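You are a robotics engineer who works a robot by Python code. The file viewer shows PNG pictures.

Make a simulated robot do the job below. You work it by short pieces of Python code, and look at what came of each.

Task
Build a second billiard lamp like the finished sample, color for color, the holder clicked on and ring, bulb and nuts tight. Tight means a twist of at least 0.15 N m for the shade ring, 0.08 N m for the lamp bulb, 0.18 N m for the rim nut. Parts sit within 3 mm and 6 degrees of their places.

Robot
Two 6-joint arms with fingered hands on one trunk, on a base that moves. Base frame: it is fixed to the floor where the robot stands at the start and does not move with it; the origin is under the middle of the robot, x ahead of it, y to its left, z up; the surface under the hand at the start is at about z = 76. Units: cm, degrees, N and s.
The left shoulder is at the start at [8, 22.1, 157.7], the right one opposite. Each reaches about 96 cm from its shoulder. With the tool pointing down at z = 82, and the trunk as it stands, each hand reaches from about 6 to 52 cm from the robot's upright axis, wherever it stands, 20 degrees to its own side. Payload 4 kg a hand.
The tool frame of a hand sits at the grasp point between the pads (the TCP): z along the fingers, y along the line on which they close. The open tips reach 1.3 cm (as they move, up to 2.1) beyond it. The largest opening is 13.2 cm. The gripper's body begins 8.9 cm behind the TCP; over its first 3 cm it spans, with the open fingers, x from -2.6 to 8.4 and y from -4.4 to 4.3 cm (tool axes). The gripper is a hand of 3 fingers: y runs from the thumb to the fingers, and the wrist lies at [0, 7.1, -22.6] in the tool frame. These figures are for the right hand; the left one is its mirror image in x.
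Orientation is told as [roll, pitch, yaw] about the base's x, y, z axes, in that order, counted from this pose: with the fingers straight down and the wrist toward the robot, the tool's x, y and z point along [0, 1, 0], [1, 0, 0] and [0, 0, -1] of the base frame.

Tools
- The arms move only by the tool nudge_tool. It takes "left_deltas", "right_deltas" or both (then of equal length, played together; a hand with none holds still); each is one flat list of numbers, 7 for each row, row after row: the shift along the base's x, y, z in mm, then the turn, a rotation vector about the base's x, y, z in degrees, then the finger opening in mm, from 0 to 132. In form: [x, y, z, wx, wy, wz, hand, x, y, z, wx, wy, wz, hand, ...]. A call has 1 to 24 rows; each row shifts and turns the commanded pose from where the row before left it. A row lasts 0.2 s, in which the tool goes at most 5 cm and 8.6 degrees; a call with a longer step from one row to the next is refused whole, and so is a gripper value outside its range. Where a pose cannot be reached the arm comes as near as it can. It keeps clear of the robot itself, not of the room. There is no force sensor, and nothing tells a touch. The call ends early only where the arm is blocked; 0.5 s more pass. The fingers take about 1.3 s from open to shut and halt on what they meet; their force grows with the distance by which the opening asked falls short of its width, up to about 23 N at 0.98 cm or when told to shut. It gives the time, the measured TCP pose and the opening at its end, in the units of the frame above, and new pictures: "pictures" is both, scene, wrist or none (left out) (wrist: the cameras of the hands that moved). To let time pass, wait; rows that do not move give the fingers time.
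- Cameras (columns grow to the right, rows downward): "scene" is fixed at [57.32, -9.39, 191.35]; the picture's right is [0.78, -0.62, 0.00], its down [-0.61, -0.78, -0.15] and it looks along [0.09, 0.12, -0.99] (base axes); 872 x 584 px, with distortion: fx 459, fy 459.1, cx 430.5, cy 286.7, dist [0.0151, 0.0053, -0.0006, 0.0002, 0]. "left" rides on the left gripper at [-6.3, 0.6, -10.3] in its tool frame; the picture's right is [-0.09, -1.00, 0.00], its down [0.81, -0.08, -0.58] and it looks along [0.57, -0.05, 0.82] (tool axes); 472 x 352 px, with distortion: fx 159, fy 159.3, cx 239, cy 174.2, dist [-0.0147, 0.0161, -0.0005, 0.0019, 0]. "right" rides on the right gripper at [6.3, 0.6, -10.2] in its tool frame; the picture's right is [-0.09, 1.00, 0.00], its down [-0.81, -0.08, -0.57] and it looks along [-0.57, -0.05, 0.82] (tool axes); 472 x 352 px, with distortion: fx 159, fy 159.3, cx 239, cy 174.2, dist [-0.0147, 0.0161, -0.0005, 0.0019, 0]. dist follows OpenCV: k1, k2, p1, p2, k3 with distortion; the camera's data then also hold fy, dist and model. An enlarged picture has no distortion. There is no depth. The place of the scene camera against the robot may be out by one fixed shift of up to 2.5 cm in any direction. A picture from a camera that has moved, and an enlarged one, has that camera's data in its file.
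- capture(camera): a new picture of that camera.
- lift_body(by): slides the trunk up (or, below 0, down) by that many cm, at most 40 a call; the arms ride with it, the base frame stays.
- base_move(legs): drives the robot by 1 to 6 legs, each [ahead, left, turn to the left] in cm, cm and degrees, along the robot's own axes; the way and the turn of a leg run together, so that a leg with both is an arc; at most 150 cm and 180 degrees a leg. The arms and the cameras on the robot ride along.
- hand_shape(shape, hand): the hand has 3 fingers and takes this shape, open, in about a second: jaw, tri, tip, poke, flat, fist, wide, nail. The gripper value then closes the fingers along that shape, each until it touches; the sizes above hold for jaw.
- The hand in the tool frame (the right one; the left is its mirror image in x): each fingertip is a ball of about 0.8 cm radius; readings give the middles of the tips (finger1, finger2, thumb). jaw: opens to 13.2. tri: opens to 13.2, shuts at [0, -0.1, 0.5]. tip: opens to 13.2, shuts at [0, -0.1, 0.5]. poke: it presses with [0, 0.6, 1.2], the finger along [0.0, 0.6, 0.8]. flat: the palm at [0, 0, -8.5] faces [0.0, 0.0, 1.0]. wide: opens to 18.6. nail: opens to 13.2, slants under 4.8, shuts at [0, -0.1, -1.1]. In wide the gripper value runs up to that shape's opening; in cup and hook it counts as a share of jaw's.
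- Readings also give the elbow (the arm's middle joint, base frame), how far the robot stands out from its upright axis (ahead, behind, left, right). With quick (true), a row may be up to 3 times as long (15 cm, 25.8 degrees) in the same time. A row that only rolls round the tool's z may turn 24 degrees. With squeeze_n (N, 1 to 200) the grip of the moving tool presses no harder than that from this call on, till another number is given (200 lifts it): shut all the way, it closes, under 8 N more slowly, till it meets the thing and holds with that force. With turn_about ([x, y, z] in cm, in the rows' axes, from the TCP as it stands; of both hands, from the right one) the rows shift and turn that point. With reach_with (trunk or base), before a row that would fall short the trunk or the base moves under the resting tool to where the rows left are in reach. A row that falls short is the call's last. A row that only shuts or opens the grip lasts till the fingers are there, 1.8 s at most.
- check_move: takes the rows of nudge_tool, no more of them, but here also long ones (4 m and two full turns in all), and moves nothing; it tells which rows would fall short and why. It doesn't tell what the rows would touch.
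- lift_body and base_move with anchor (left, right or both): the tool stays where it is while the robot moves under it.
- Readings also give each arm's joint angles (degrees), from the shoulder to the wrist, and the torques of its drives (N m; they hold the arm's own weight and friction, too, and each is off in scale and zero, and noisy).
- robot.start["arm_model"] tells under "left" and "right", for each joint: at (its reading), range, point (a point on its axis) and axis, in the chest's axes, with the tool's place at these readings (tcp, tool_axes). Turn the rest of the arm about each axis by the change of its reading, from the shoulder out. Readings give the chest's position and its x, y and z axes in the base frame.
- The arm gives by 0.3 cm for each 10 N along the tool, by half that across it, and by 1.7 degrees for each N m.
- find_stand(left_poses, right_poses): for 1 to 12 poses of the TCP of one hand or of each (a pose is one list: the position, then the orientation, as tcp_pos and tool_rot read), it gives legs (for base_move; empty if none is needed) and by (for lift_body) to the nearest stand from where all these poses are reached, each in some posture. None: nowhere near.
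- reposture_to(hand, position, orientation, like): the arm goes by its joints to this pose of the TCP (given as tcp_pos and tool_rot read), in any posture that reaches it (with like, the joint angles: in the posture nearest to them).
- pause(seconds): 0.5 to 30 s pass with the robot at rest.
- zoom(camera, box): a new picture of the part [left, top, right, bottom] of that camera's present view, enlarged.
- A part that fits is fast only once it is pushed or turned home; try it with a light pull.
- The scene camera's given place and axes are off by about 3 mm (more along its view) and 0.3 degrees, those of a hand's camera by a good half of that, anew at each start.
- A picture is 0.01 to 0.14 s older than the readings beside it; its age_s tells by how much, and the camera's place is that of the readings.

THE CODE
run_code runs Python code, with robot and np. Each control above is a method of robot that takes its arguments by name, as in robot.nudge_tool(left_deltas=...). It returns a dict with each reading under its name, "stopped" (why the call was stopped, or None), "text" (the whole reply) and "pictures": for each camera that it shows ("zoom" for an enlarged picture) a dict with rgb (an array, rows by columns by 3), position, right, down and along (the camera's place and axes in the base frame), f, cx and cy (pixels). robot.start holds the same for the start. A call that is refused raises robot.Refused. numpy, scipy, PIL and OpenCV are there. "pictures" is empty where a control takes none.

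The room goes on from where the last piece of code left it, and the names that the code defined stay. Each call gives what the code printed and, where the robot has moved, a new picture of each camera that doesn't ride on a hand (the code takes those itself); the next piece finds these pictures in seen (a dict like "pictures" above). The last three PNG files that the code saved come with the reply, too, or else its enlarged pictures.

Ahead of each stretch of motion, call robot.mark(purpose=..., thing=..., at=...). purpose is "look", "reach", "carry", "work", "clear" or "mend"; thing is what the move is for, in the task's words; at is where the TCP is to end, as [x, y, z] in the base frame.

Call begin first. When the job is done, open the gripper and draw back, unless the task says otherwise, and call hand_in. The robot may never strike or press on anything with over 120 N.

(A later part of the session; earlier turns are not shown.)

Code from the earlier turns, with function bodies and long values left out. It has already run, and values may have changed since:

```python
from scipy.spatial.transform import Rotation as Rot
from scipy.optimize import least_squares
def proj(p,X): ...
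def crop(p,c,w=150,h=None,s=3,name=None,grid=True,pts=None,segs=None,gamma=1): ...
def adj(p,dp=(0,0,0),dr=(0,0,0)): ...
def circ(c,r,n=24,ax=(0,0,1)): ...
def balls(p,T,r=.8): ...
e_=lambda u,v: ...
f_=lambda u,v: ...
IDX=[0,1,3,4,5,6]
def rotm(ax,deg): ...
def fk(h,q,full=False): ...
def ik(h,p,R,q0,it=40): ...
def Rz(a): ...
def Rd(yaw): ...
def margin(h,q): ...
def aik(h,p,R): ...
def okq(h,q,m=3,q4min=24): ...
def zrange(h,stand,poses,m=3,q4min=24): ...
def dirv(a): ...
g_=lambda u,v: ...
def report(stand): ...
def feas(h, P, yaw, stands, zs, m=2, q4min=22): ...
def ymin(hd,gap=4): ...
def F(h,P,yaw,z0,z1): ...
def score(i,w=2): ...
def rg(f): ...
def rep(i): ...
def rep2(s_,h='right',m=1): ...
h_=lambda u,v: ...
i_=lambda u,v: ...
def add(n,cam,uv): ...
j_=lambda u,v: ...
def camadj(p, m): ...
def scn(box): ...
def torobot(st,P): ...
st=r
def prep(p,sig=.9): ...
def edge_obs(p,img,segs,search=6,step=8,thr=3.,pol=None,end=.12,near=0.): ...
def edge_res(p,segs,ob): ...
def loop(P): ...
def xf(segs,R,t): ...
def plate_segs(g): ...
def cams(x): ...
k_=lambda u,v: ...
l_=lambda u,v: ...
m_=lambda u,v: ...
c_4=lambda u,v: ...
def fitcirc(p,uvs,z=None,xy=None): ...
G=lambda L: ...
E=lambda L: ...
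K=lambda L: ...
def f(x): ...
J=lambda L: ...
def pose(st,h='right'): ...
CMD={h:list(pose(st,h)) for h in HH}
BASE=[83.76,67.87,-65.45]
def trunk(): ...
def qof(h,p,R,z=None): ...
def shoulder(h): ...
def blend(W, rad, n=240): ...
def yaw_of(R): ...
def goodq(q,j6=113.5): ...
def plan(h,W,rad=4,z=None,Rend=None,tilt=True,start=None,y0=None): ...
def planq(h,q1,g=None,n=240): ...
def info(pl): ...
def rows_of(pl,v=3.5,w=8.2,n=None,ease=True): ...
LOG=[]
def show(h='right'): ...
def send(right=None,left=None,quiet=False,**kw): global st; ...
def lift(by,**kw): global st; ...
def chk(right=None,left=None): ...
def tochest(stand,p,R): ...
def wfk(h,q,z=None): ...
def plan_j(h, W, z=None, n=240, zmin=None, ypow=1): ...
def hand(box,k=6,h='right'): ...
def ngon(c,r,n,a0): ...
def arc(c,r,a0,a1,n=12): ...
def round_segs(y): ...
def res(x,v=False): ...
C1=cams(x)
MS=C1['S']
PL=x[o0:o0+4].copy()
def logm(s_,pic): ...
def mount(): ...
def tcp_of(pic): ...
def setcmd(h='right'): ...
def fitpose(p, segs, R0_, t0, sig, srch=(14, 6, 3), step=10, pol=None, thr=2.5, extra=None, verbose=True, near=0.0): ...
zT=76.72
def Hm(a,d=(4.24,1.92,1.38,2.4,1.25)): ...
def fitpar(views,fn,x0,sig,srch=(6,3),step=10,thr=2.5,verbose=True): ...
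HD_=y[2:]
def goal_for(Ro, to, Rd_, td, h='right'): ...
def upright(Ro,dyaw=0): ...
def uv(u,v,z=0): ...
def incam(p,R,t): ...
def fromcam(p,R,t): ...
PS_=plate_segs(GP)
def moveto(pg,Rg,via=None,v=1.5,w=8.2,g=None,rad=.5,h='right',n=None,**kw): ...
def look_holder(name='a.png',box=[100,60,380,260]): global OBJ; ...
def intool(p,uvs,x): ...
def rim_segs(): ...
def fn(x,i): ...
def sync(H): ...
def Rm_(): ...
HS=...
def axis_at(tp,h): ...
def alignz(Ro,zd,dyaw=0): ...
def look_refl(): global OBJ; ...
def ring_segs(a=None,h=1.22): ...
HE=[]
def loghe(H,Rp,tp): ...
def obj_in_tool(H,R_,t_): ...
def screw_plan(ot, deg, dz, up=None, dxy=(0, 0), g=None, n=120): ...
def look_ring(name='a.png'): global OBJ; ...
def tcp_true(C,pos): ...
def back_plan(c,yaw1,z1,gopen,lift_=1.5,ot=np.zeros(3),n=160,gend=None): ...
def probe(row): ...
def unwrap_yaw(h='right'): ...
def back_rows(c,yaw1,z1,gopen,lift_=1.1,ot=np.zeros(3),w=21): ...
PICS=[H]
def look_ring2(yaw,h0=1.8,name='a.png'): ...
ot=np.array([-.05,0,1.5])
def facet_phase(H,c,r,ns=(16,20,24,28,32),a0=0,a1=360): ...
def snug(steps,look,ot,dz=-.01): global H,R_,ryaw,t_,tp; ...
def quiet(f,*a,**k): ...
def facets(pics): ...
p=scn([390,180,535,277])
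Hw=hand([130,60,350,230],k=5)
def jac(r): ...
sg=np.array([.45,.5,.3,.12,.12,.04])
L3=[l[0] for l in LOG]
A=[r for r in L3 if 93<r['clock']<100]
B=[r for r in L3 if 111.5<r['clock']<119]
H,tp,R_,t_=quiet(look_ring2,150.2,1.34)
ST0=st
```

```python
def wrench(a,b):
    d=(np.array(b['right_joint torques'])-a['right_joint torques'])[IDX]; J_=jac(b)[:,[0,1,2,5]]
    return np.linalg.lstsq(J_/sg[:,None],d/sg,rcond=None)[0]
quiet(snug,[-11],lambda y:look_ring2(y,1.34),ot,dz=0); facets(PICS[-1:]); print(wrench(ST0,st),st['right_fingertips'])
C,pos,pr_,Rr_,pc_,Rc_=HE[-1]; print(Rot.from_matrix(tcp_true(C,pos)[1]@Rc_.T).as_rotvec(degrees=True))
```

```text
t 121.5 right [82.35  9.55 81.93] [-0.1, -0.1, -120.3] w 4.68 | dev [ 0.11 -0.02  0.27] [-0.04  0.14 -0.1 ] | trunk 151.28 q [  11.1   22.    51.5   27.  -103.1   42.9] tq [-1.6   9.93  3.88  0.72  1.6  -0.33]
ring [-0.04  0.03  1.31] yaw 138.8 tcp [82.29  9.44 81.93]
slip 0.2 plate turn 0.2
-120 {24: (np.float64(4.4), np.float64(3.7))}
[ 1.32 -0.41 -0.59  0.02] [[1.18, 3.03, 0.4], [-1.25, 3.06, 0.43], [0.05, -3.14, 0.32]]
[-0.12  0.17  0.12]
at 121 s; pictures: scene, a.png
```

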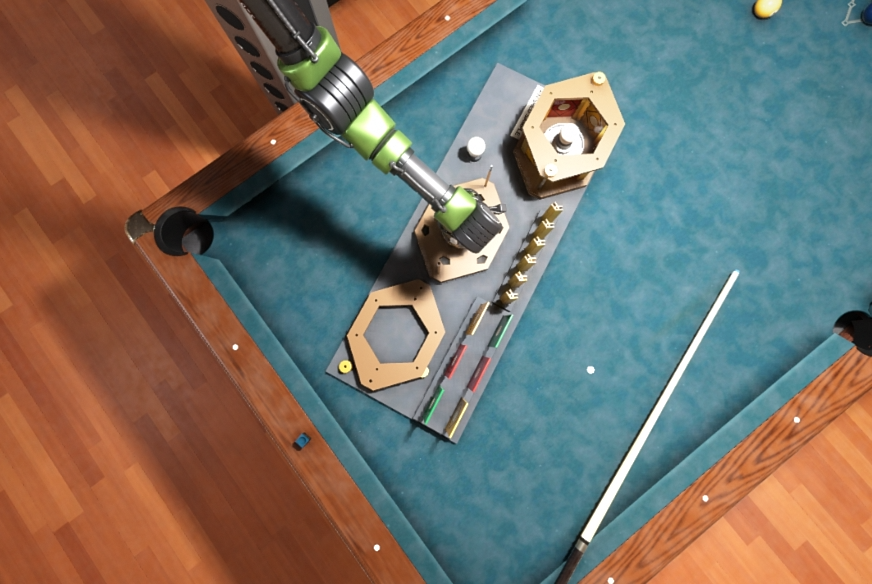

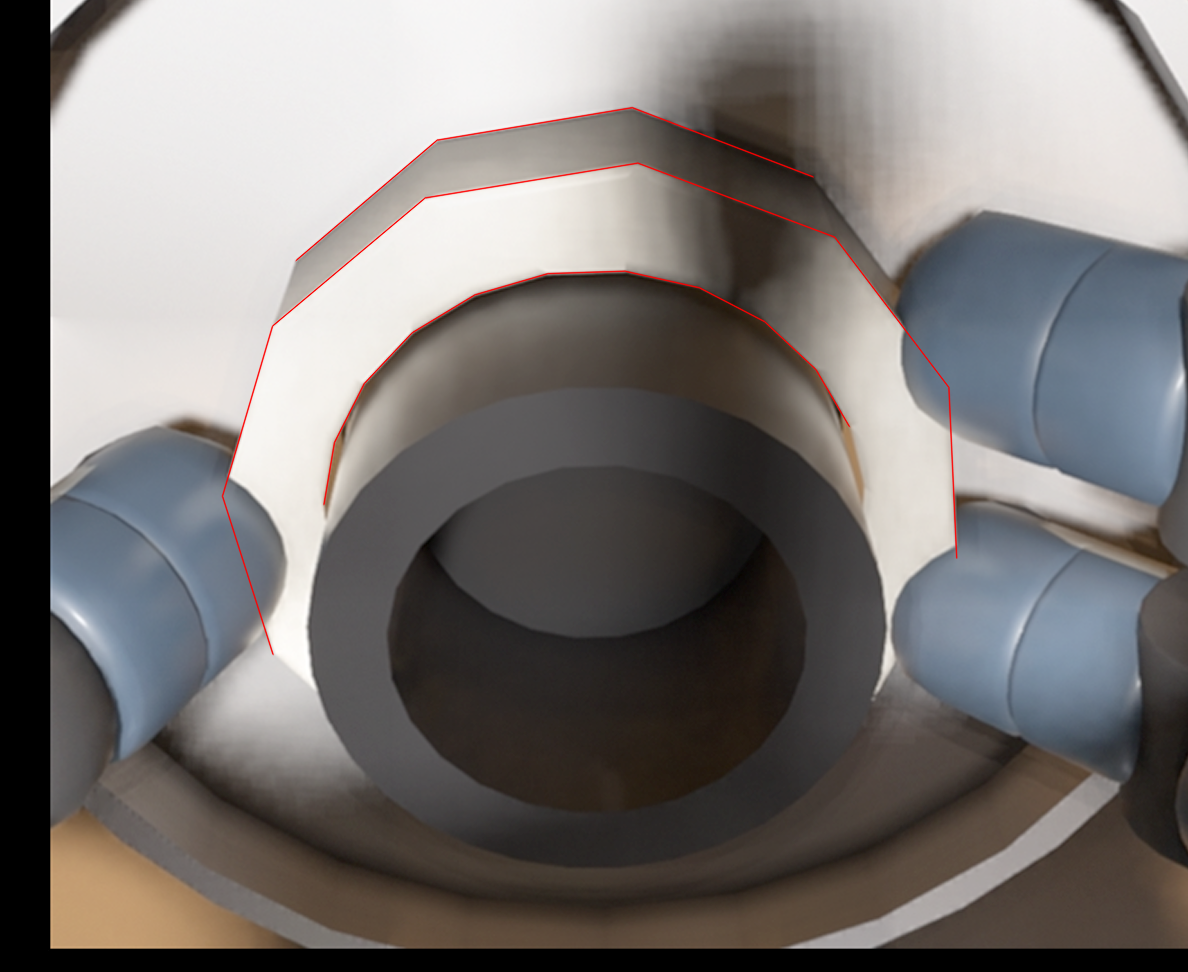

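```python
def hphase(Hh):
    Rh,th=fitpose(Hh,HS[:64],np.eye(3),PL[:3]+[0,0,.1],[.2,.2,.2,.3,.3,.01],srch=(20,8,4),verbose=False)
    return facet_phase(Hh,th+Rh[:,2]*HD_[0],HD_[2],ns=(24,))[24][1]
def abs_wrench(r,base=None):
    tq=np.array(r['right_joint torques'])[IDX]-grav(np.array(r['right_joint angles'])); J_=jac(r)[:,[0,1,2,5]]
    return np.linalg.lstsq(J_/sg[:,None],tq/sg,rcond=None)[0]
def gfeat(q):
    pc,Rc,P,A=fk('right',q,True); up=np.array([0,0,1.]); fore=-A[3] if A[3]@(P[4]-P[3])<0 else A[3]
    pts_=[(P[2],[1]),(P[4],[1,2]),(P[3],[1,2]),(pc+Rc@[0,0,-13],[1,2,3,4,5]),(pc+Rc@[5,0,-13],[1,2,3,4,5]),(pc+Rc@[0,5,-20],[1,2,3,4,5])]
    F_=np.zeros((6,len(pts_)))
    for k,(x_,js) in enumerate(pts_):
        for j in js: F_[j,k]=np.cross(x_-P[j],up)@A[j]/100
    return F_
ph=3.7; st_prev=st
for k in range(9):
    quiet(snug,[-12],lambda y:look_ring2(y,1.3),ot,dz=-.012)
    p2=hphase(PICS[-1]); dph=(p2-ph+13.5)%15-13.5; ph=p2
    C,pos,pr_,Rr_,pc_,Rc_=HE[-1]; dy=Rot.from_matrix(tcp_true(C,pos)[1]@Rc_.T).as_rotvec(degrees=True)[2]
    print('   holder turned %.1f'%dph,'yaw give %.2f'%dy)
    if dph<-4 or dy>.7: break
```

```text
t 122.1 right [82.36  9.55 81.94] [-0.2, -0.4, -131.8] w 4.68 | dev [ 0.12 -0.01  0.29] [-0.16  0.42  0.4 ] | trunk 151.27 q [ 12.1  19.6  55.2  31.6 -99.1  52.7] tq [-1.19 10.59  4.43  0.7   1.27 -0.19]
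ring [-0.04  0.04  1.31] yaw 127.6 tcp [82.29  9.44 81.94]
slip 0.9 plate turn 0.1
   holder turned -2.0 yaw give 0.47
t 122.8 right [82.35  9.55 81.94] [-0.3, -0.1, -143.8] w 4.69 | dev [ 0.12 -0.01  0.29] [0.18 0.26 0.4 ] | trunk 151.27 q [ 13.1  17.3  58.7  35.7 -94.3  62.2] tq [-0.88  9.13  3.63  0.36  0.81  0.06]
ring [-0.03  0.05  1.33] yaw 115.7 tcp [82.28  9.44 81.95]
slip 0.1 plate turn 0.1
   holder turned -10.4 yaw give 0.54
at 123 s; pictures: scene, a.png
```

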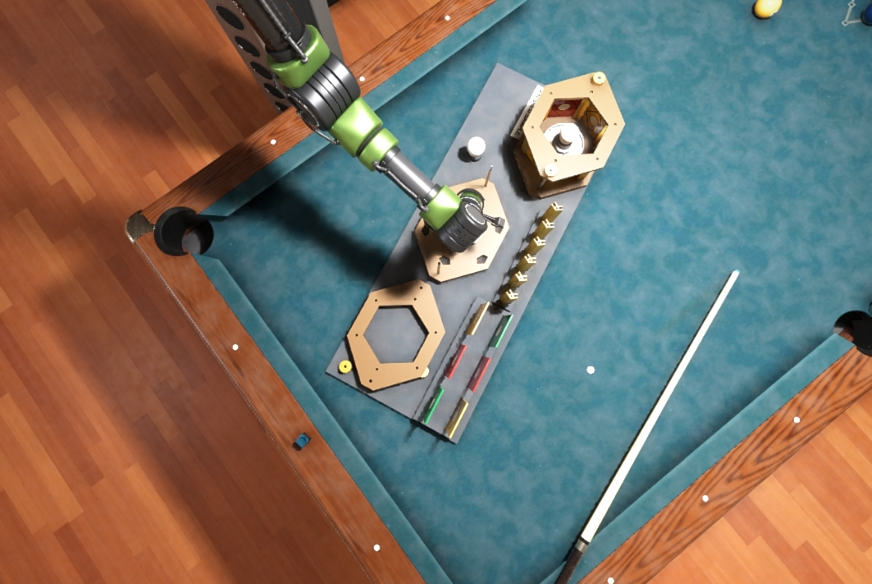

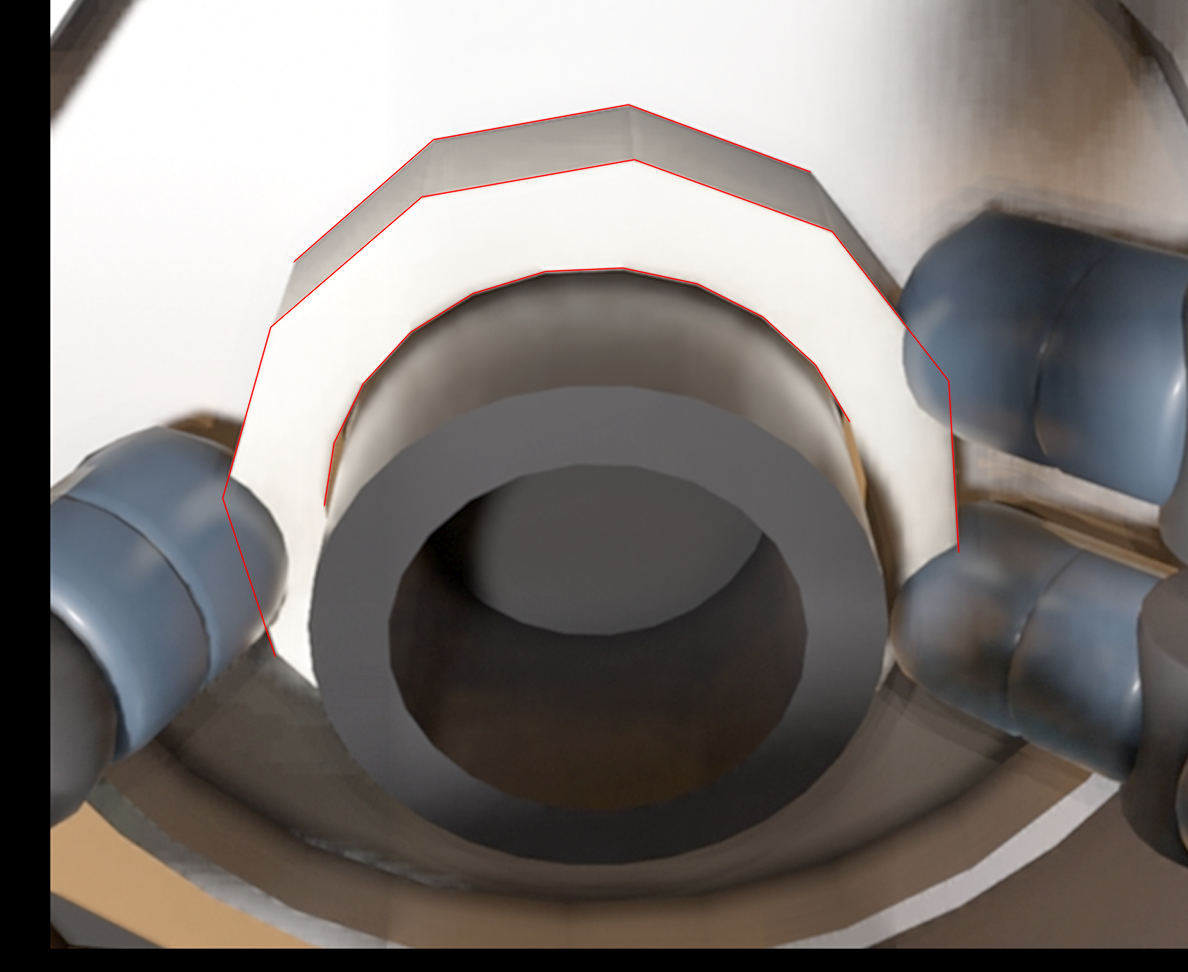

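```python
st_load=st; HEl=HE[-1]
robot.mark(purpose='clear',thing='shade ring',at=list(CMD['right'][0]+[0,0,2]))
send([[0,0,5,0,0,0,45],[0,0,3,0,0,0,60],[0,0,10,0,0,0,62]])
H,tp,R_,t_=quiet(look_ring2,115.7,1.33); print('holder phase',ph,hphase(H))
C,pos,pr_,Rr_,pc_,Rc_=HE[-1]; print('give now',Rot.from_matrix(tcp_true(C,pos)[1]@Rc_.T).as_rotvec(degrees=True),wrench(st,st_load))
J_=jac(st); print(np.linalg.solve(J_,(np.array(st_load['right_joint torques'])-st['right_joint torques'])[IDX]),np.sqrt(np.diag(np.linalg.inv((J_/sg[:,None]).T@(J_/sg[:,None])))))
p=scn([430,100,575,197]); crop(p,(270,290),150,150,s=3,name='b.png',gamma=1,segs=circ([97.55,23.27,zT],1.93)+balls(p,[np.array([97.55,23.27,81.75])],2.26));
```

```text
t 124.1 right [82.32  9.29 83.03] [-0.3, 0.1, -144.2] w 6.03 | dev [ 0.09 -0.27 -0.42] [0.3  0.09 0.  ] | trunk 151.16 q [ 13.2  16.2  62.5  36.1 -96.4  64.1] tq [-1.35 13.97  6.72  0.81 -0.22  0.08]
ring [-0.03  0.05  1.31] yaw 116.1 tcp [82.25  9.42 83.14]
holder phase 6.3 6.3
give now [0.43 0.16 0.05] [  1.4   -1.89 -13.4   -0.26]
[ -0.05   0.1  -12.04  -0.49  -0.34  -0.46] [1.05 2.14 1.49 0.54 0.24 0.16]
at 124 s; pictures: scene, a.png, b.png
```

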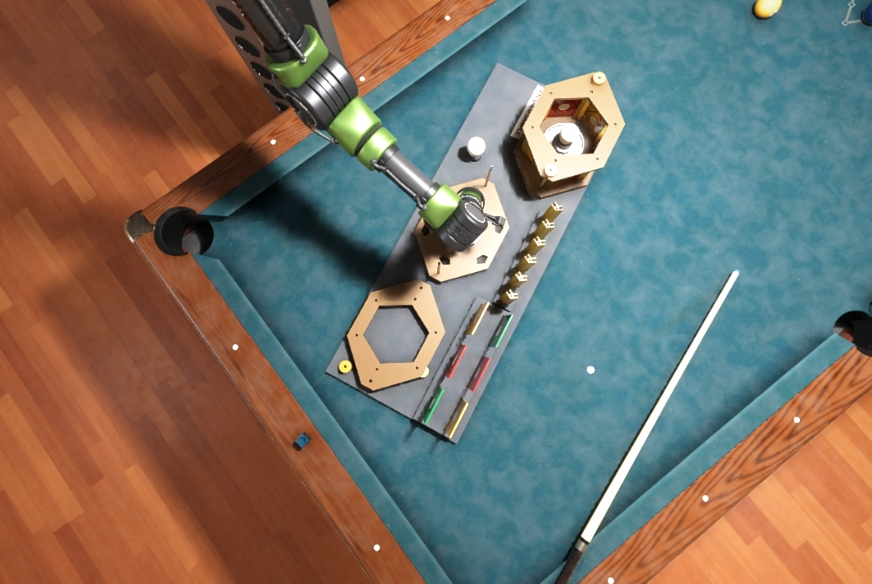

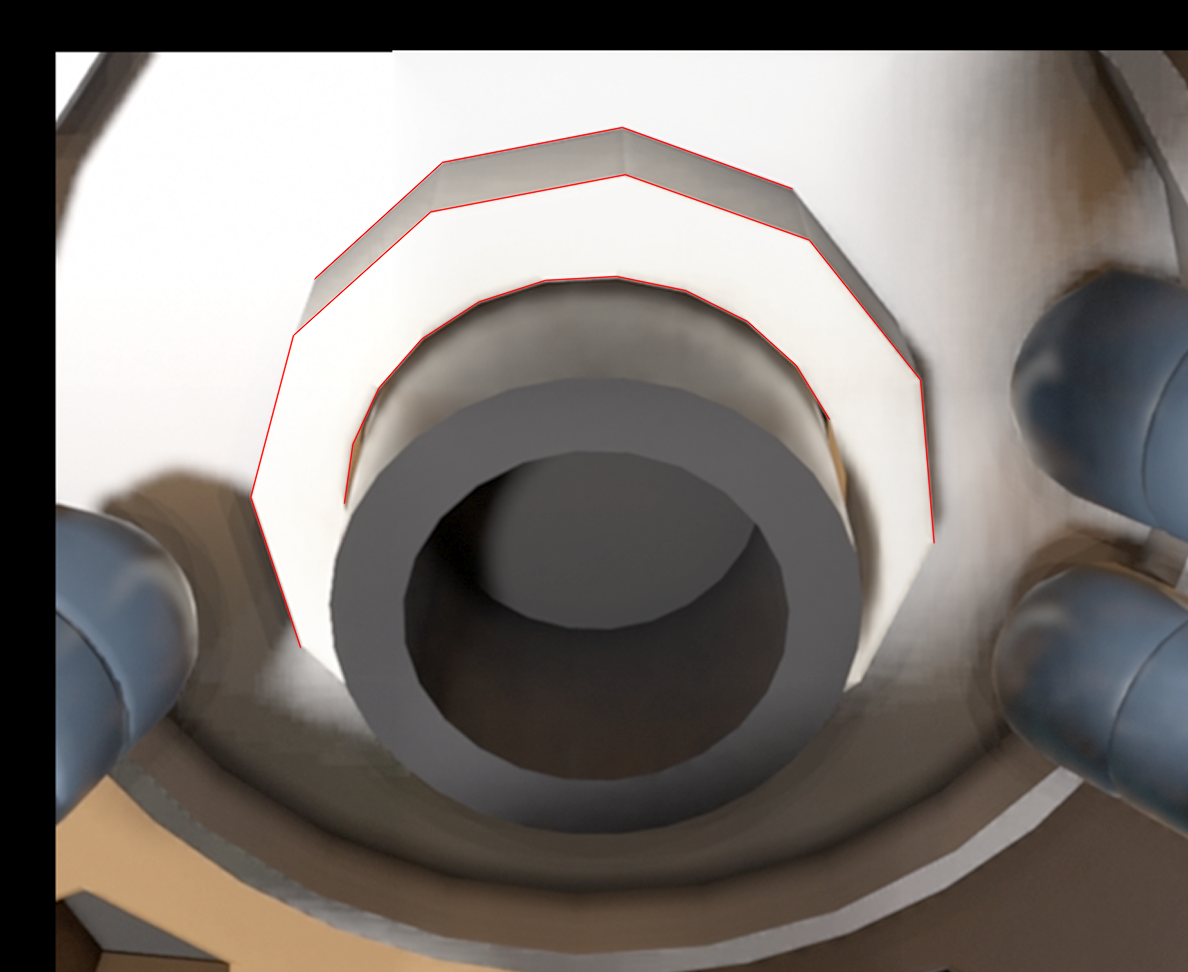

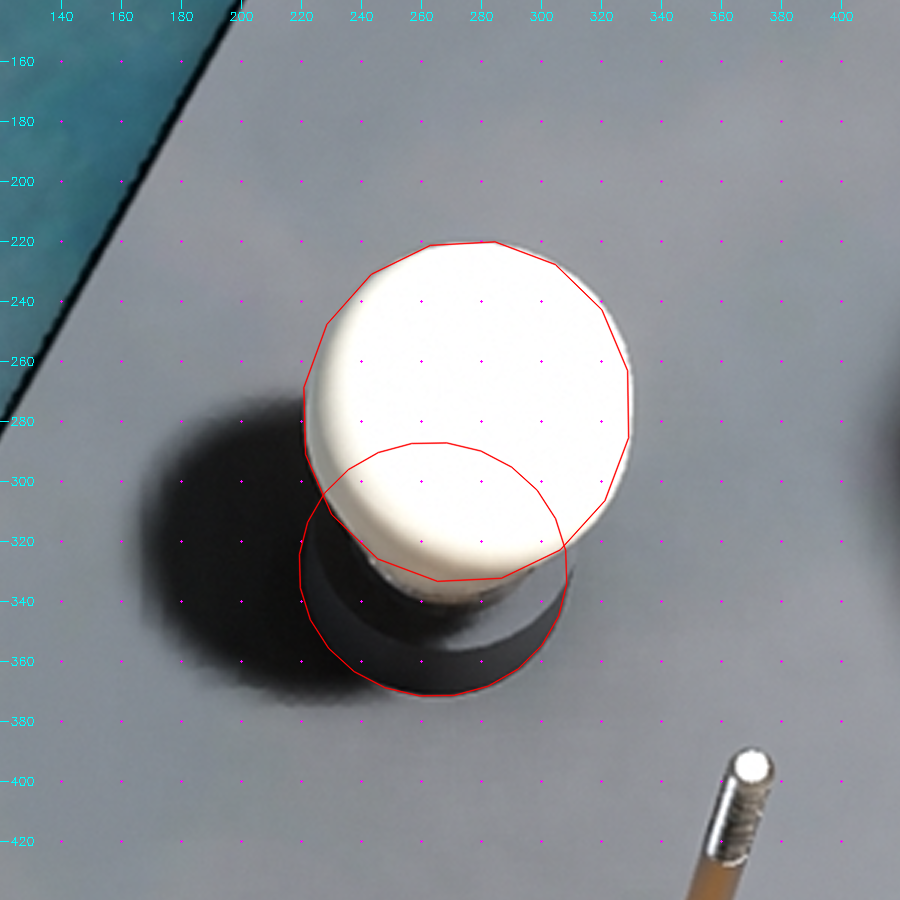

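```python
def hand_spheres(g):
    # tool-frame spheres [x,y,z,r] for opening g (mm)
    a=g/20+.85; ks=[1.0,2.4,3.95,6.1,7.45]
    dy=np.interp(a,ks,[1.0,1.35,1.35,.3,-.65]); dz=np.interp(a,ks,[-1.8,-1.55,-1.1,-2.1,-2.1]); py=np.interp(a,ks,[3.7,4.75,5.8,6.0,5.8]); pz=-4.3
    S=[]
    for x,s in((1.18,1),(-1.18,1),(0,-1)):
        J_=np.array([[x,s*a,.5],[x,s*(a+dy),.5+dz],[x,s*(py+(.3 if s<0 else 0)),pz],[x,s*3.3,-9.3]]); rr_=[.82,.85,1.0,1.1]
        for i in range(3):
            for t in np.linspace(0,1,5)[:-1]: S.append([*(J_[i]+t*(J_[i+1]-J_[i])),rr_[i]+t*(rr_[i+1]-rr_[i])])
        S.append([x,s*(a+.2),1.3,.35])
    S+=[[0,y,-11.5,2.9] for y in(-1.6,0,1.6)]+[[0,0,-14.5,4.2],[0,3.5,-18,4.2],[0,7.1,-22.6,6],[7.2,.6,-11,2.0],[5,.6,-12.5,1.5],[-4.6,0,-13.5,1.8]]
    return np.array(S)
def capsule_d(P,a,b):
    a=np.array(a,float); d=np.array(b,float)-a; t=np.clip((P-a)@d/(d@d),0,1); return np.linalg.norm(P-a-t[:,None]*d,axis=1)
def prism_d(P,poly,z0,z1):
    poly=np.array(poly)[:,:2]; e=np.roll(poly,-1,0)-poly; n=np.c_[e[:,1],-e[:,0]]/np.linalg.norm(e,axis=1)[:,None]
    if ((poly.mean(0)-poly[0])@n[0])>0: n=-n
    h=((P[:,None,:2]-poly[None])*n[None]).sum(2).max(1); v=np.maximum(z0-P[:,2],P[:,2]-z1)
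    return np.where((h>0)&(v>0),np.hypot(h,v),np.maximum(h,v))
OUT=np.array([(14.2,1.58,0),(5.89,10.21,0),(-5.89,10.21,0),(-14.2,1.58,0),(-14.2,-1.58,0),(-5.89,-10.21,0),(5.89,-10.21,0),(14.2,-1.58,0)])
SMP=np.array([115.25,10.45,0])
OBS={'rodA':lambda P:capsule_d(P,uv(12.6,0,79),uv(12.6,0,91))-.3,'rodB':lambda P:capsule_d(P,uv(-12.6,0,79),uv(-12.6,0,91))-.3,
 'sample':lambda P:prism_d(P,SMP+OUT@Rz(23.55).T,76,89.95),
 'snut':lambda P:np.minimum(*[capsule_d(P,SMP+s*12.6*dirv(23.55)+[0,0,88],SMP+s*12.6*dirv(23.55)+[0,0,90])-1.7 for s in(1,-1)]),
 'plate':lambda P:prism_d(P,uv(0,0)+OUT@Rz(PL[3]).T,76,78.9),'tray':lambda P:P[:,2]-zT,
 'holder':lambda P:capsule_d(P,uv(0,0,79),uv(0,0,81.7))-2.1}
def clear(pl,held=None,skip=(),thr=1.0):
    best={}
    for i in range(0,len(pl['P']),3):
        S=hand_spheres(pl['G'][i]); 
        if held is not None: S=np.r_[S,held]
        P=pl['P'][i]+S[:,:3]@pl['R'][i].T
        for k,f in OBS.items():
            if k in skip: continue
            d=f(P)-S[:,3]; j=d.argmin()
            if d[j]<best.get(k,(99,))[0]: best[k]=(round(d[j],2),round(i/len(pl['P']),2),'held' if j>=len(hand_spheres(50)) else int(j))
    print('clear',{k:(float(v[0]),)+v[1:] for k,v in best.items() if v[0]<thr+1.5})
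BULB=np.array([97.55,23.27])
OBS['bulb']=lambda P:capsule_d(P,[*BULB,78],[*BULB,81.7])-2.3
sync(H); p0=CMD['right'][0].copy()
pl=plan('right',[[p0[0],p0[1],87,-130,64],[*uv(8,9,89),-55,68],[*BULB,89,5,68],[*BULB,86.5,25,68]],rad=4); info(pl); clear(pl)
rr=rows_of(pl); print(len(rr)); chk(rr)
```

```text
right out of reach 0 tilt 22 qmin [ -31.   -7.   63.  -35. -112.  -63.] qmax [ 13.  16. 102.  36. -96.  64.] jump 1.0
clear {'holder': (1.18, 0.0, 13)}
23
every row is in reach
at 124 s; pictures: scene
```

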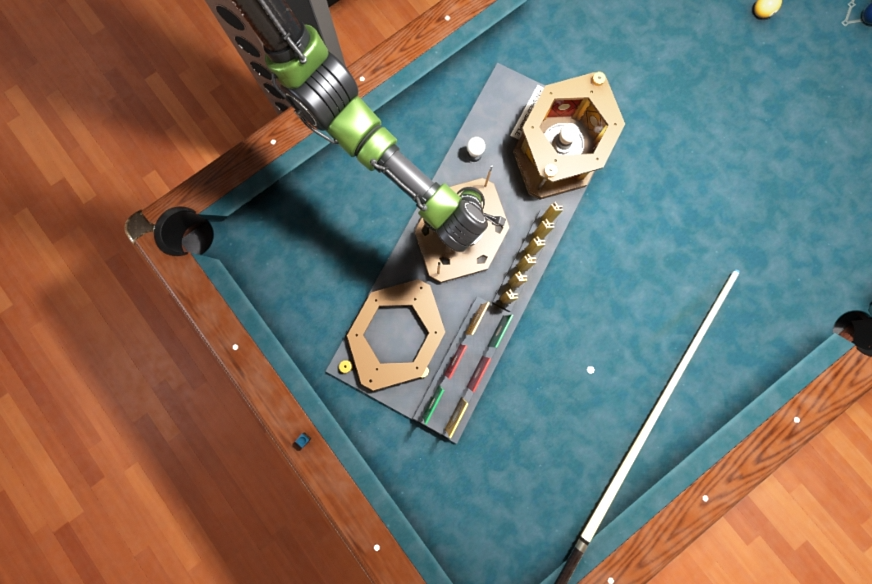

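```python
robot.mark(purpose='reach',thing='lamp bulb',at=[*BULB,82.3])
send(rr)
H=hand([60,40,330,230],k=5); HB=H
Rp,tp=fitpose(H,PS_,Rz(PL[3]),PL[:3],[.15,.15,.15,.15,.15,.5],step=14)
def lathe(prof,n=24): return sum([circ([0,0,z],r,n) for z,r in prof],[])
prof=[(2.0,1.3),(3,1.6),(4,2.05),(5,2.27),(5.6,2.15),(6.2,1.7),(6.6,1.0)]
sg_=xf(lathe(prof),np.eye(3),np.r_[BULB,zT])
crop(H,proj(H,[*BULB,80.5]),250,250,s=2,name='a.png',segs=sg_,grid=False,gamma=1.2)
crop(C1['R3'],proj(C1['R3'],[*BULB,80.5]),220,200,s=2.3,name='b.png',segs=sg_,grid=False,gamma=1.2)
crop(C1['R3'],proj(C1['R3'],[*BULB,80.5]),220,200,s=2.3,name='c.png',grid=True,gamma=.6);
```

```text
t 129.7 right [97.46 23.21 86.56] [0.5, 0.1, 24.7] w 6.8 | dev [-0.09 -0.06  0.06] [ 0.41  0.3  -0.3 ] | trunk 151.22 q [ -30.9   10.4   76.3  -34.9 -106.8  -63.5] tq [-1.24 11.73  7.37 -0.11 -0.36  0.1 ]
 fit [-0.08 -0.07  0.07 -0.1   0.06  0.02] sd [0.01 0.01 0.01 0.1  0.07 0.11] n 92 med 0.16 inl 0.98
at 130 s; pictures: scene, a.png, b.png, c.png
```

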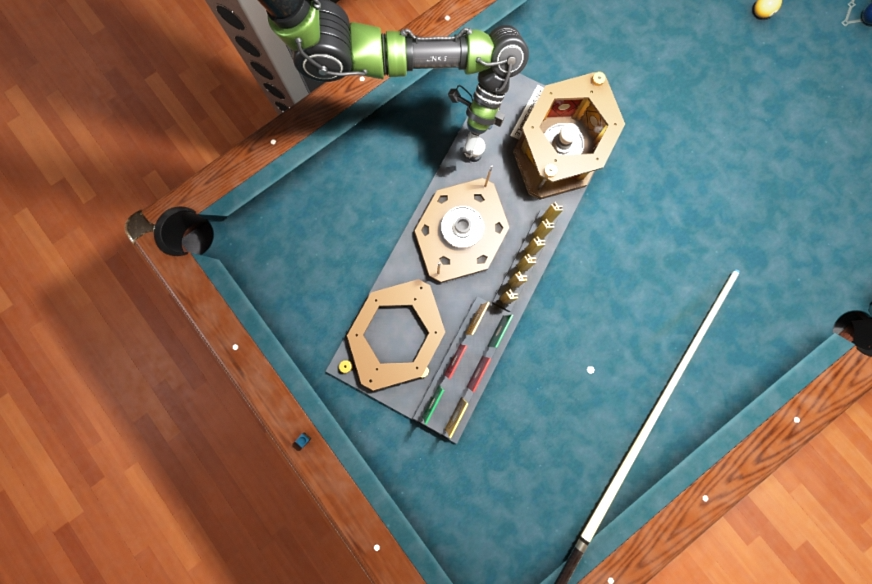

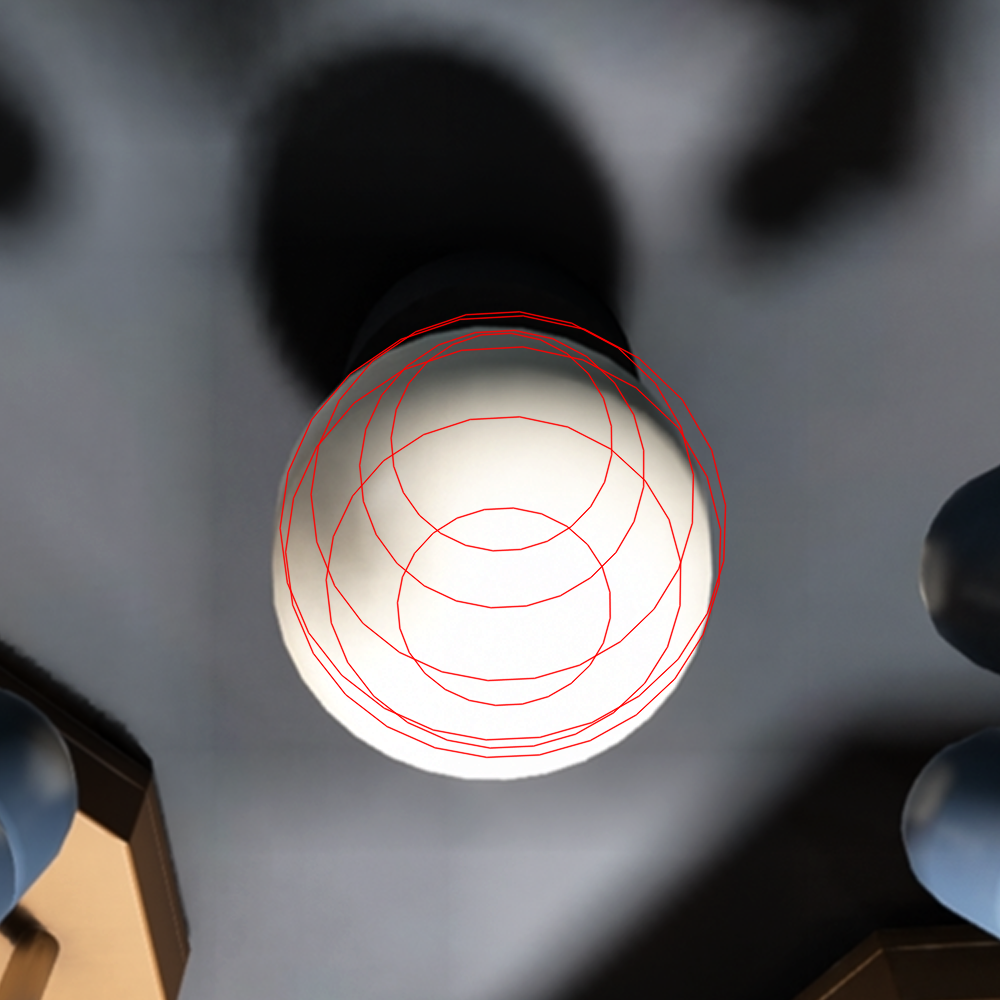

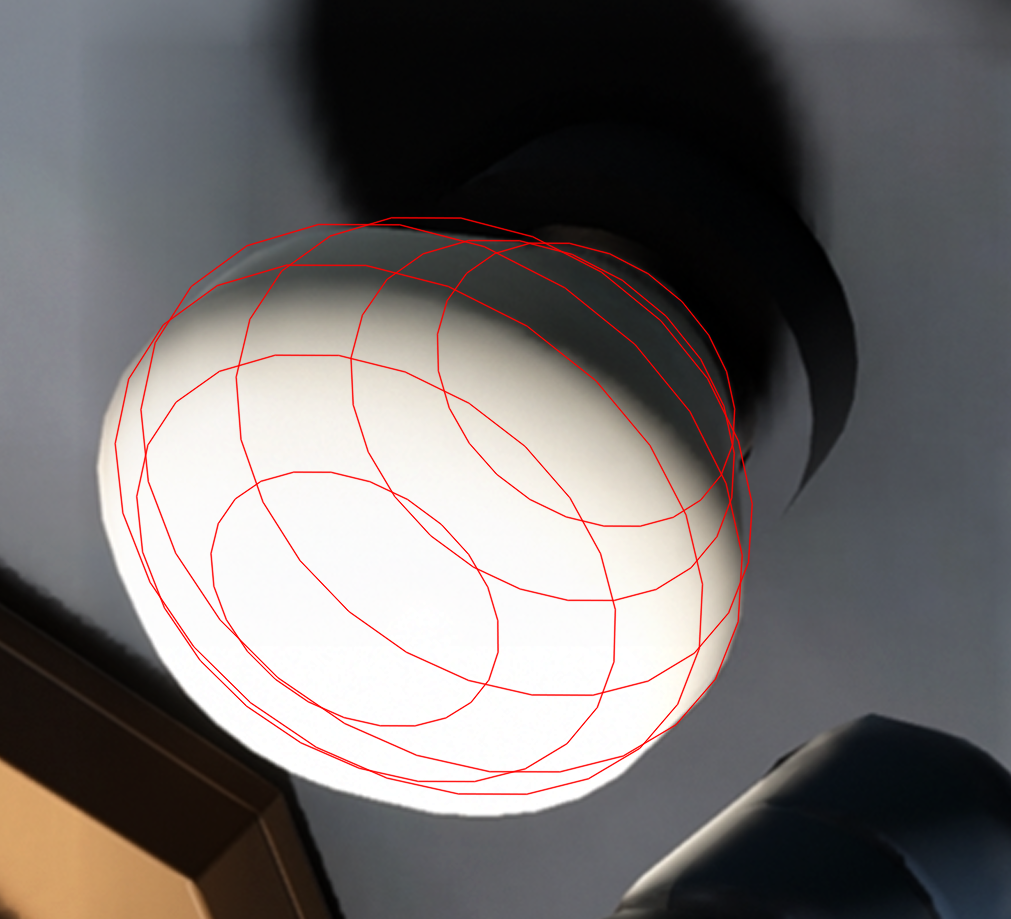

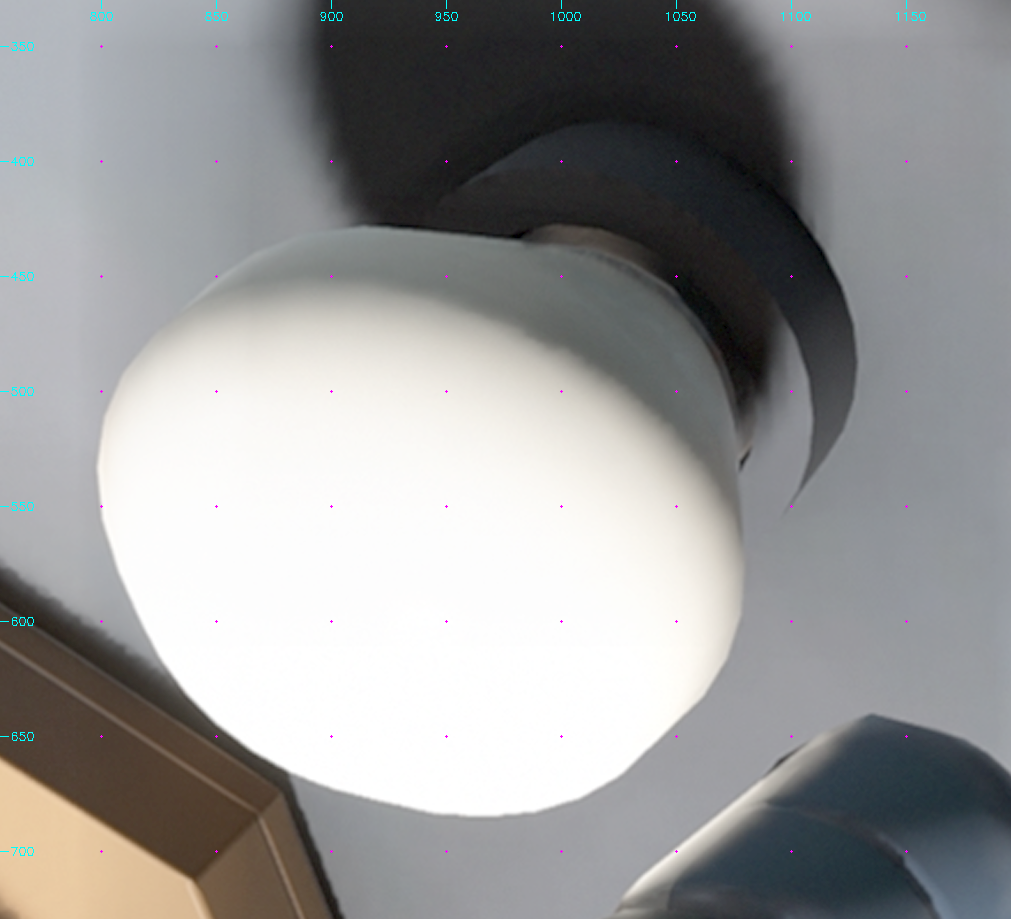

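```python
from scipy.spatial import ConvexHull
def lathe_pts(prof,n=48):
    t=np.linspace(0,2*np.pi,n,endpoint=False); return np.concatenate([np.c_[r*np.cos(t),r*np.sin(t),np.full(n,z)] for z,r in prof])
def hull_segs(p,P):
    v=ConvexHull(proj(p,P)).vertices; return [(P[a],P[b]) for a,b in zip(v,np.roll(v,-1))]
def hull_d(p,P,uvs):
    eq=ConvexHull(proj(p,P)).equations; return (uvs@eq[:,:2].T+eq[:,2]).max(1)
zs_=np.array([1.9,4.0,4.6,5.2,5.8,6.3,6.7])
def bulbP(x): return lathe_pts(list(zip(zs_,x[2:9]))+[(x[9],.3)])+[x[0],x[1],zT]
Hc=adj(H,PL[:3]-tp); views=[Hc,C1['R3'],MS]
x=np.array([*BULB,1.3,2.0,2.2,2.25,2.15,1.9,1.4,7.0]); xi=x.copy()
for srch in(16,8,4):
    ob=[edge_obs(q,prep(q),hull_segs(q,bulbP(x)),srch if i<2 else max(4,srch//2),step=6,thr=4,end=0)[:,2:4] for i,q in enumerate(views)]
    s=least_squares(lambda x:np.r_[np.concatenate([hull_d(q,bulbP(x),o) for q,o in zip(views,ob)]),(x-xi)/.15,np.diff(x[3:9],2)/.3],x,loss='cauchy',f_scale=srch/4,diff_step=1e-5); x=s.x
print(x,np.median(np.abs(s.fun))); BX=x.copy()
crop(Hc,proj(Hc,[*BULB,80.5]),250,250,s=2,name='a.png',segs=hull_segs(Hc,bulbP(x)),grid=False,gamma=.7)
crop(C1['R3'],proj(C1['R3'],[*BULB,80.5]),220,200,s=2.3,name='b.png',segs=hull_segs(C1['R3'],bulbP(x)),grid=False,gamma=.7)
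q=C1['L0']; crop(q,(80,340),80,80,s=5,name='c.png',gamma=.7,segs=hull_segs(q,bulbP(x))+circ([x[0],x[1],zT+1.9],1.3)+circ([x[0],x[1],zT+1.3],1.9)+circ([x[0],x[1],zT],1.9));
```

```text
[97.53 23.2   1.29  2.02  2.23  2.21  2.14  1.83  1.42  7.  ] 0.6931251434650676
at 130 s; pictures: a.png, b.png, c.png
```

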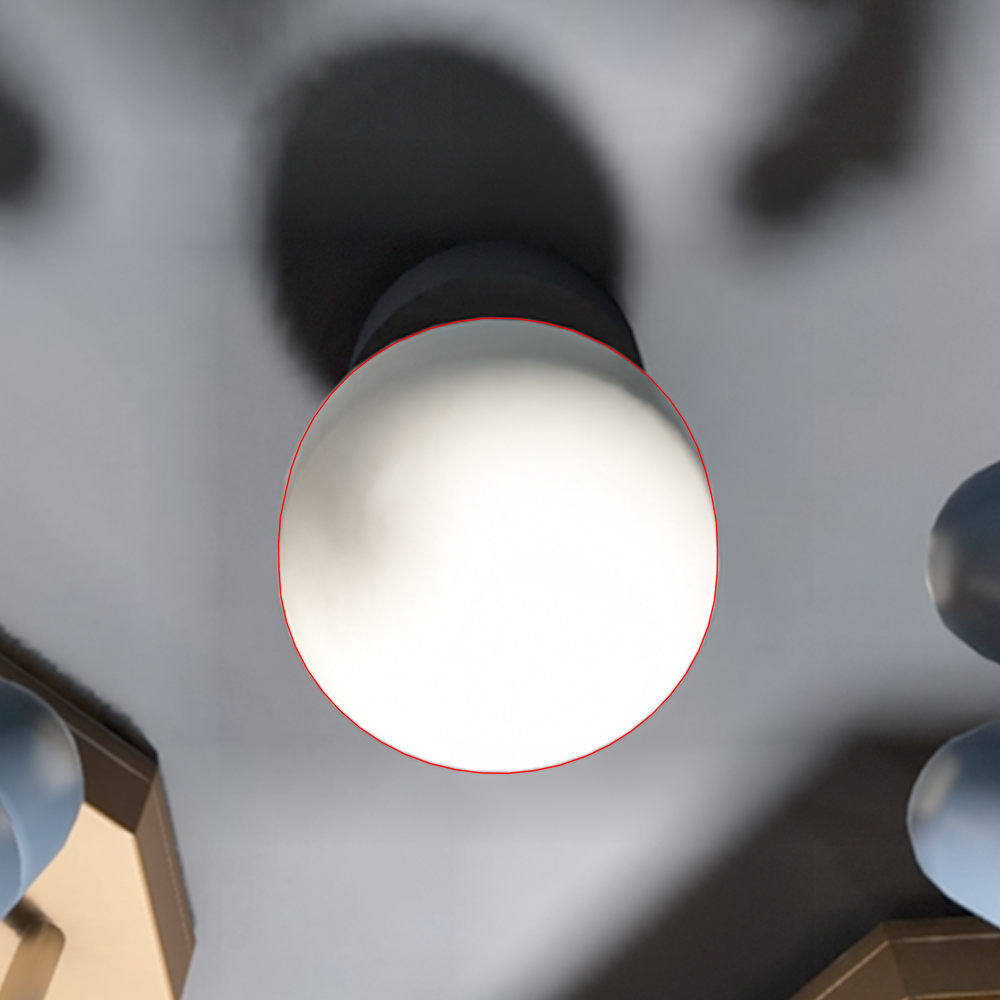

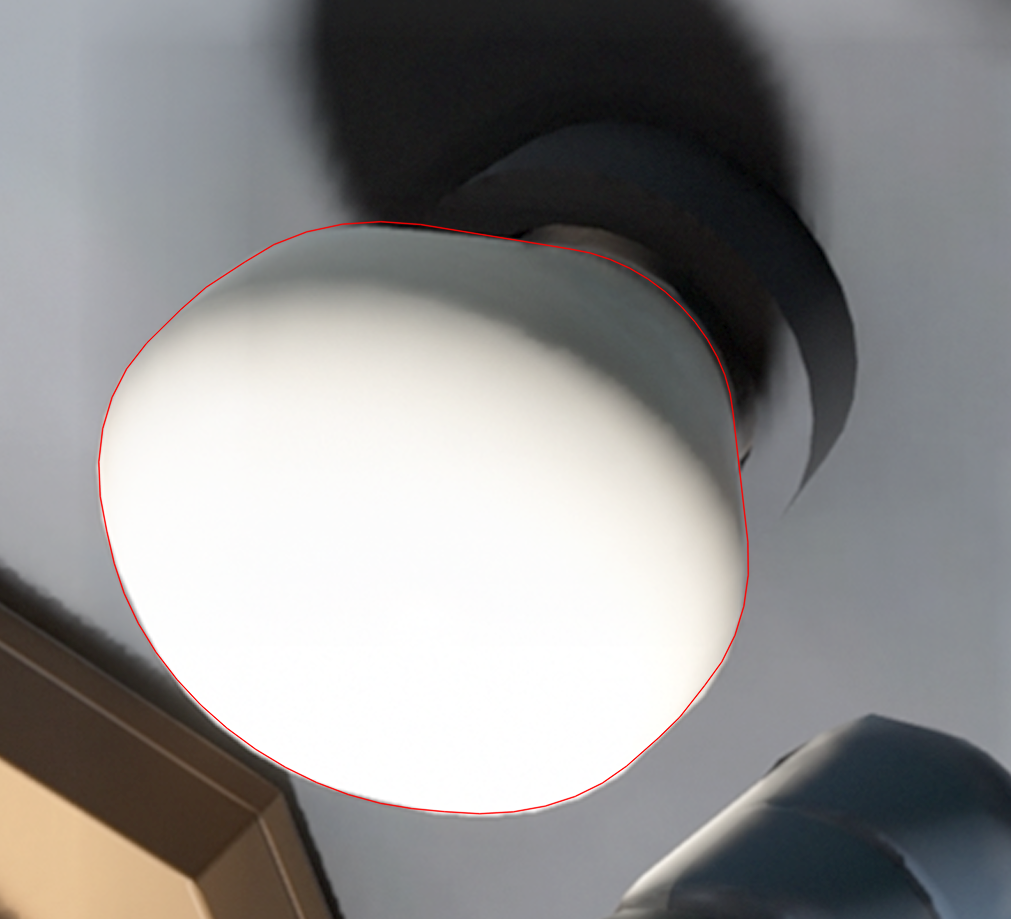

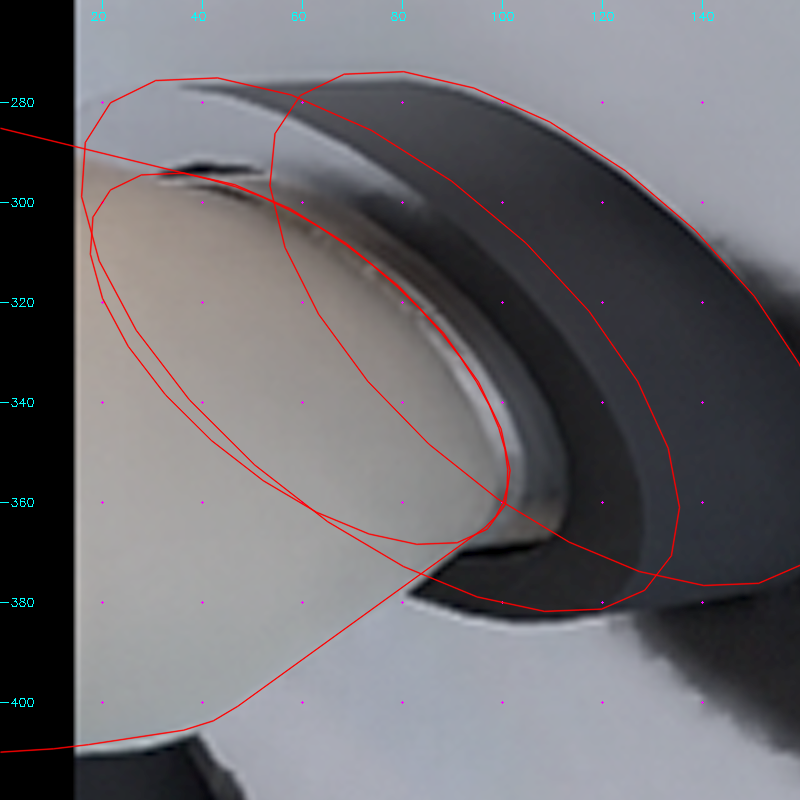

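```python
sync(H); dH=tp-PL[:3]; yb=25.
t=np.r_[BX[:2],zT+5.45]+dH-.13*dirv(yb)
moveto(t,Rd(yb),via=t+[0,0,2.5],v=1.5,g=60)
send([[0,0,0,0,0,0,48],[0,0,0,0,0,0,28]],squeeze_n=10)
print(st['right_fingertips'])
H=hand([180,90,310,215],k=6)
BP=lathe_pts(list(zip(zs_[1:],BX[3:9]))+[(7.,.3),(2.0,1.28)])
def fit_bulb(H,R0_,t0,cap=None,sig=(.3,.3,.3,2,2),srch=(16,8,4)):
    x=np.zeros(5); PS=lambda x:(R0_@Rot.from_rotvec([x[3],x[4],0],degrees=True).as_matrix(),)
    def pose_(x):
        R=PS(x)[0]; return R,t0+R0_@x[:3]+R0_@[0,0,5]-R@[0,0,5]
    for s_ in srch:
        R,t=pose_(x); o=edge_obs(H,prep(H),hull_segs(H,BP@R.T+t),s_,step=6,thr=3,end=0)[:,2:4]
        if cap is not None: ob=edge_obs(H,prep(H),xf(cap,R,t),s_,step=6,thr=2)
        def f(x):
            R,t=pose_(x); return np.r_[hull_d(H,BP@R.T+t,o)/1.5,edge_res(H,xf(cap,R,t),ob) if cap is not None else [],x/sig]
        s=least_squares(f,x,loss='cauchy',f_scale=max(1,s_/4),diff_step=None,x_scale=1); x=s.x
    print(' bulb fit',x,np.median(np.abs(s.fun)).round(2)); return pose_(x)
R_,t_=fit_bulb(H,Rz(yb),np.r_[BX[:2],zT]+dH,sig=(.3,.3,.1,.3,.3)); OBJ=incam(H,R_,t_); HB0=H
robot.mark(purpose='carry',thing='lamp bulb',at=[PL[0],PL[1],87])
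send([[0,0,5,0,0,0,28],[0,0,10,0,0,0,28],[0,0,14,0,0,0,28]])
H=hand([180,90,310,215],k=6); R_,t_=fromcam(H,*OBJ)
crop(H,proj(H,t_+[0,0,3.5]),300,300,s=1.7,name='a.png',gamma=.6,grid=False,segs=hull_segs(H,BP@R_.T+t_)+xf(arc([0,0,0],1.3,20,160),R_,t_))
crop(H,proj(H,t_+[0,0,0]),170,130,s=3,name='b.png',gamma=.5,grid=True);
p=scn([430,100,575,197]); crop(p,proj(p,t_),110,110,s=4,name='c.png',gamma=.7,segs=xf(circ([0,0,0],1.3)+circ([0,0,2],1.3),R_,t_));
```

```text
t 131.0 right [97.33 23.11 82.  ] [0.0, -0.1, 25.2] w 5.97 | dev [-0.04  0.07 -0.24] [ 0.04 -0.09  0.2 ] | trunk 151.22 q [-30.7  11.7  66.9 -34.1 -99.3 -59.1] tq [-1.55 12.73  6.96 -0.06 -0.36  0.11]
t 132.7 right [97.35 23.1  81.99] [0.0, -0.1, 25.2] w 3.86 | dev [-0.02  0.06 -0.25] [ 0.04 -0.09  0.2 ] | trunk 151.22 q [-30.7  11.7  66.9 -34.1 -99.3 -59.1] tq [-1.54 12.11  6.99 -0.1  -0.37  0.04]
[[1.17, 2.83, 0.46], [-1.16, 2.67, 0.48], [-0.01, -2.69, 0.42]]
 bulb fit [0.08 0.02 0.08 1.26 0.04] 0.42
t 133.8 right [97.5  23.07 84.99] [0.0, -0.1, 25.2] w 3.86 | dev [ 0.13  0.03 -0.15] [ 0.04 -0.09  0.2 ] | trunk 151.22 q [ -30.7   10.5   73.6  -34.7 -103.7  -62.2] tq [-1.36 12.33  7.44 -0.15 -0.43  0.02]
at 134 s; pictures: scene, a.png, b.png, c.png
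```

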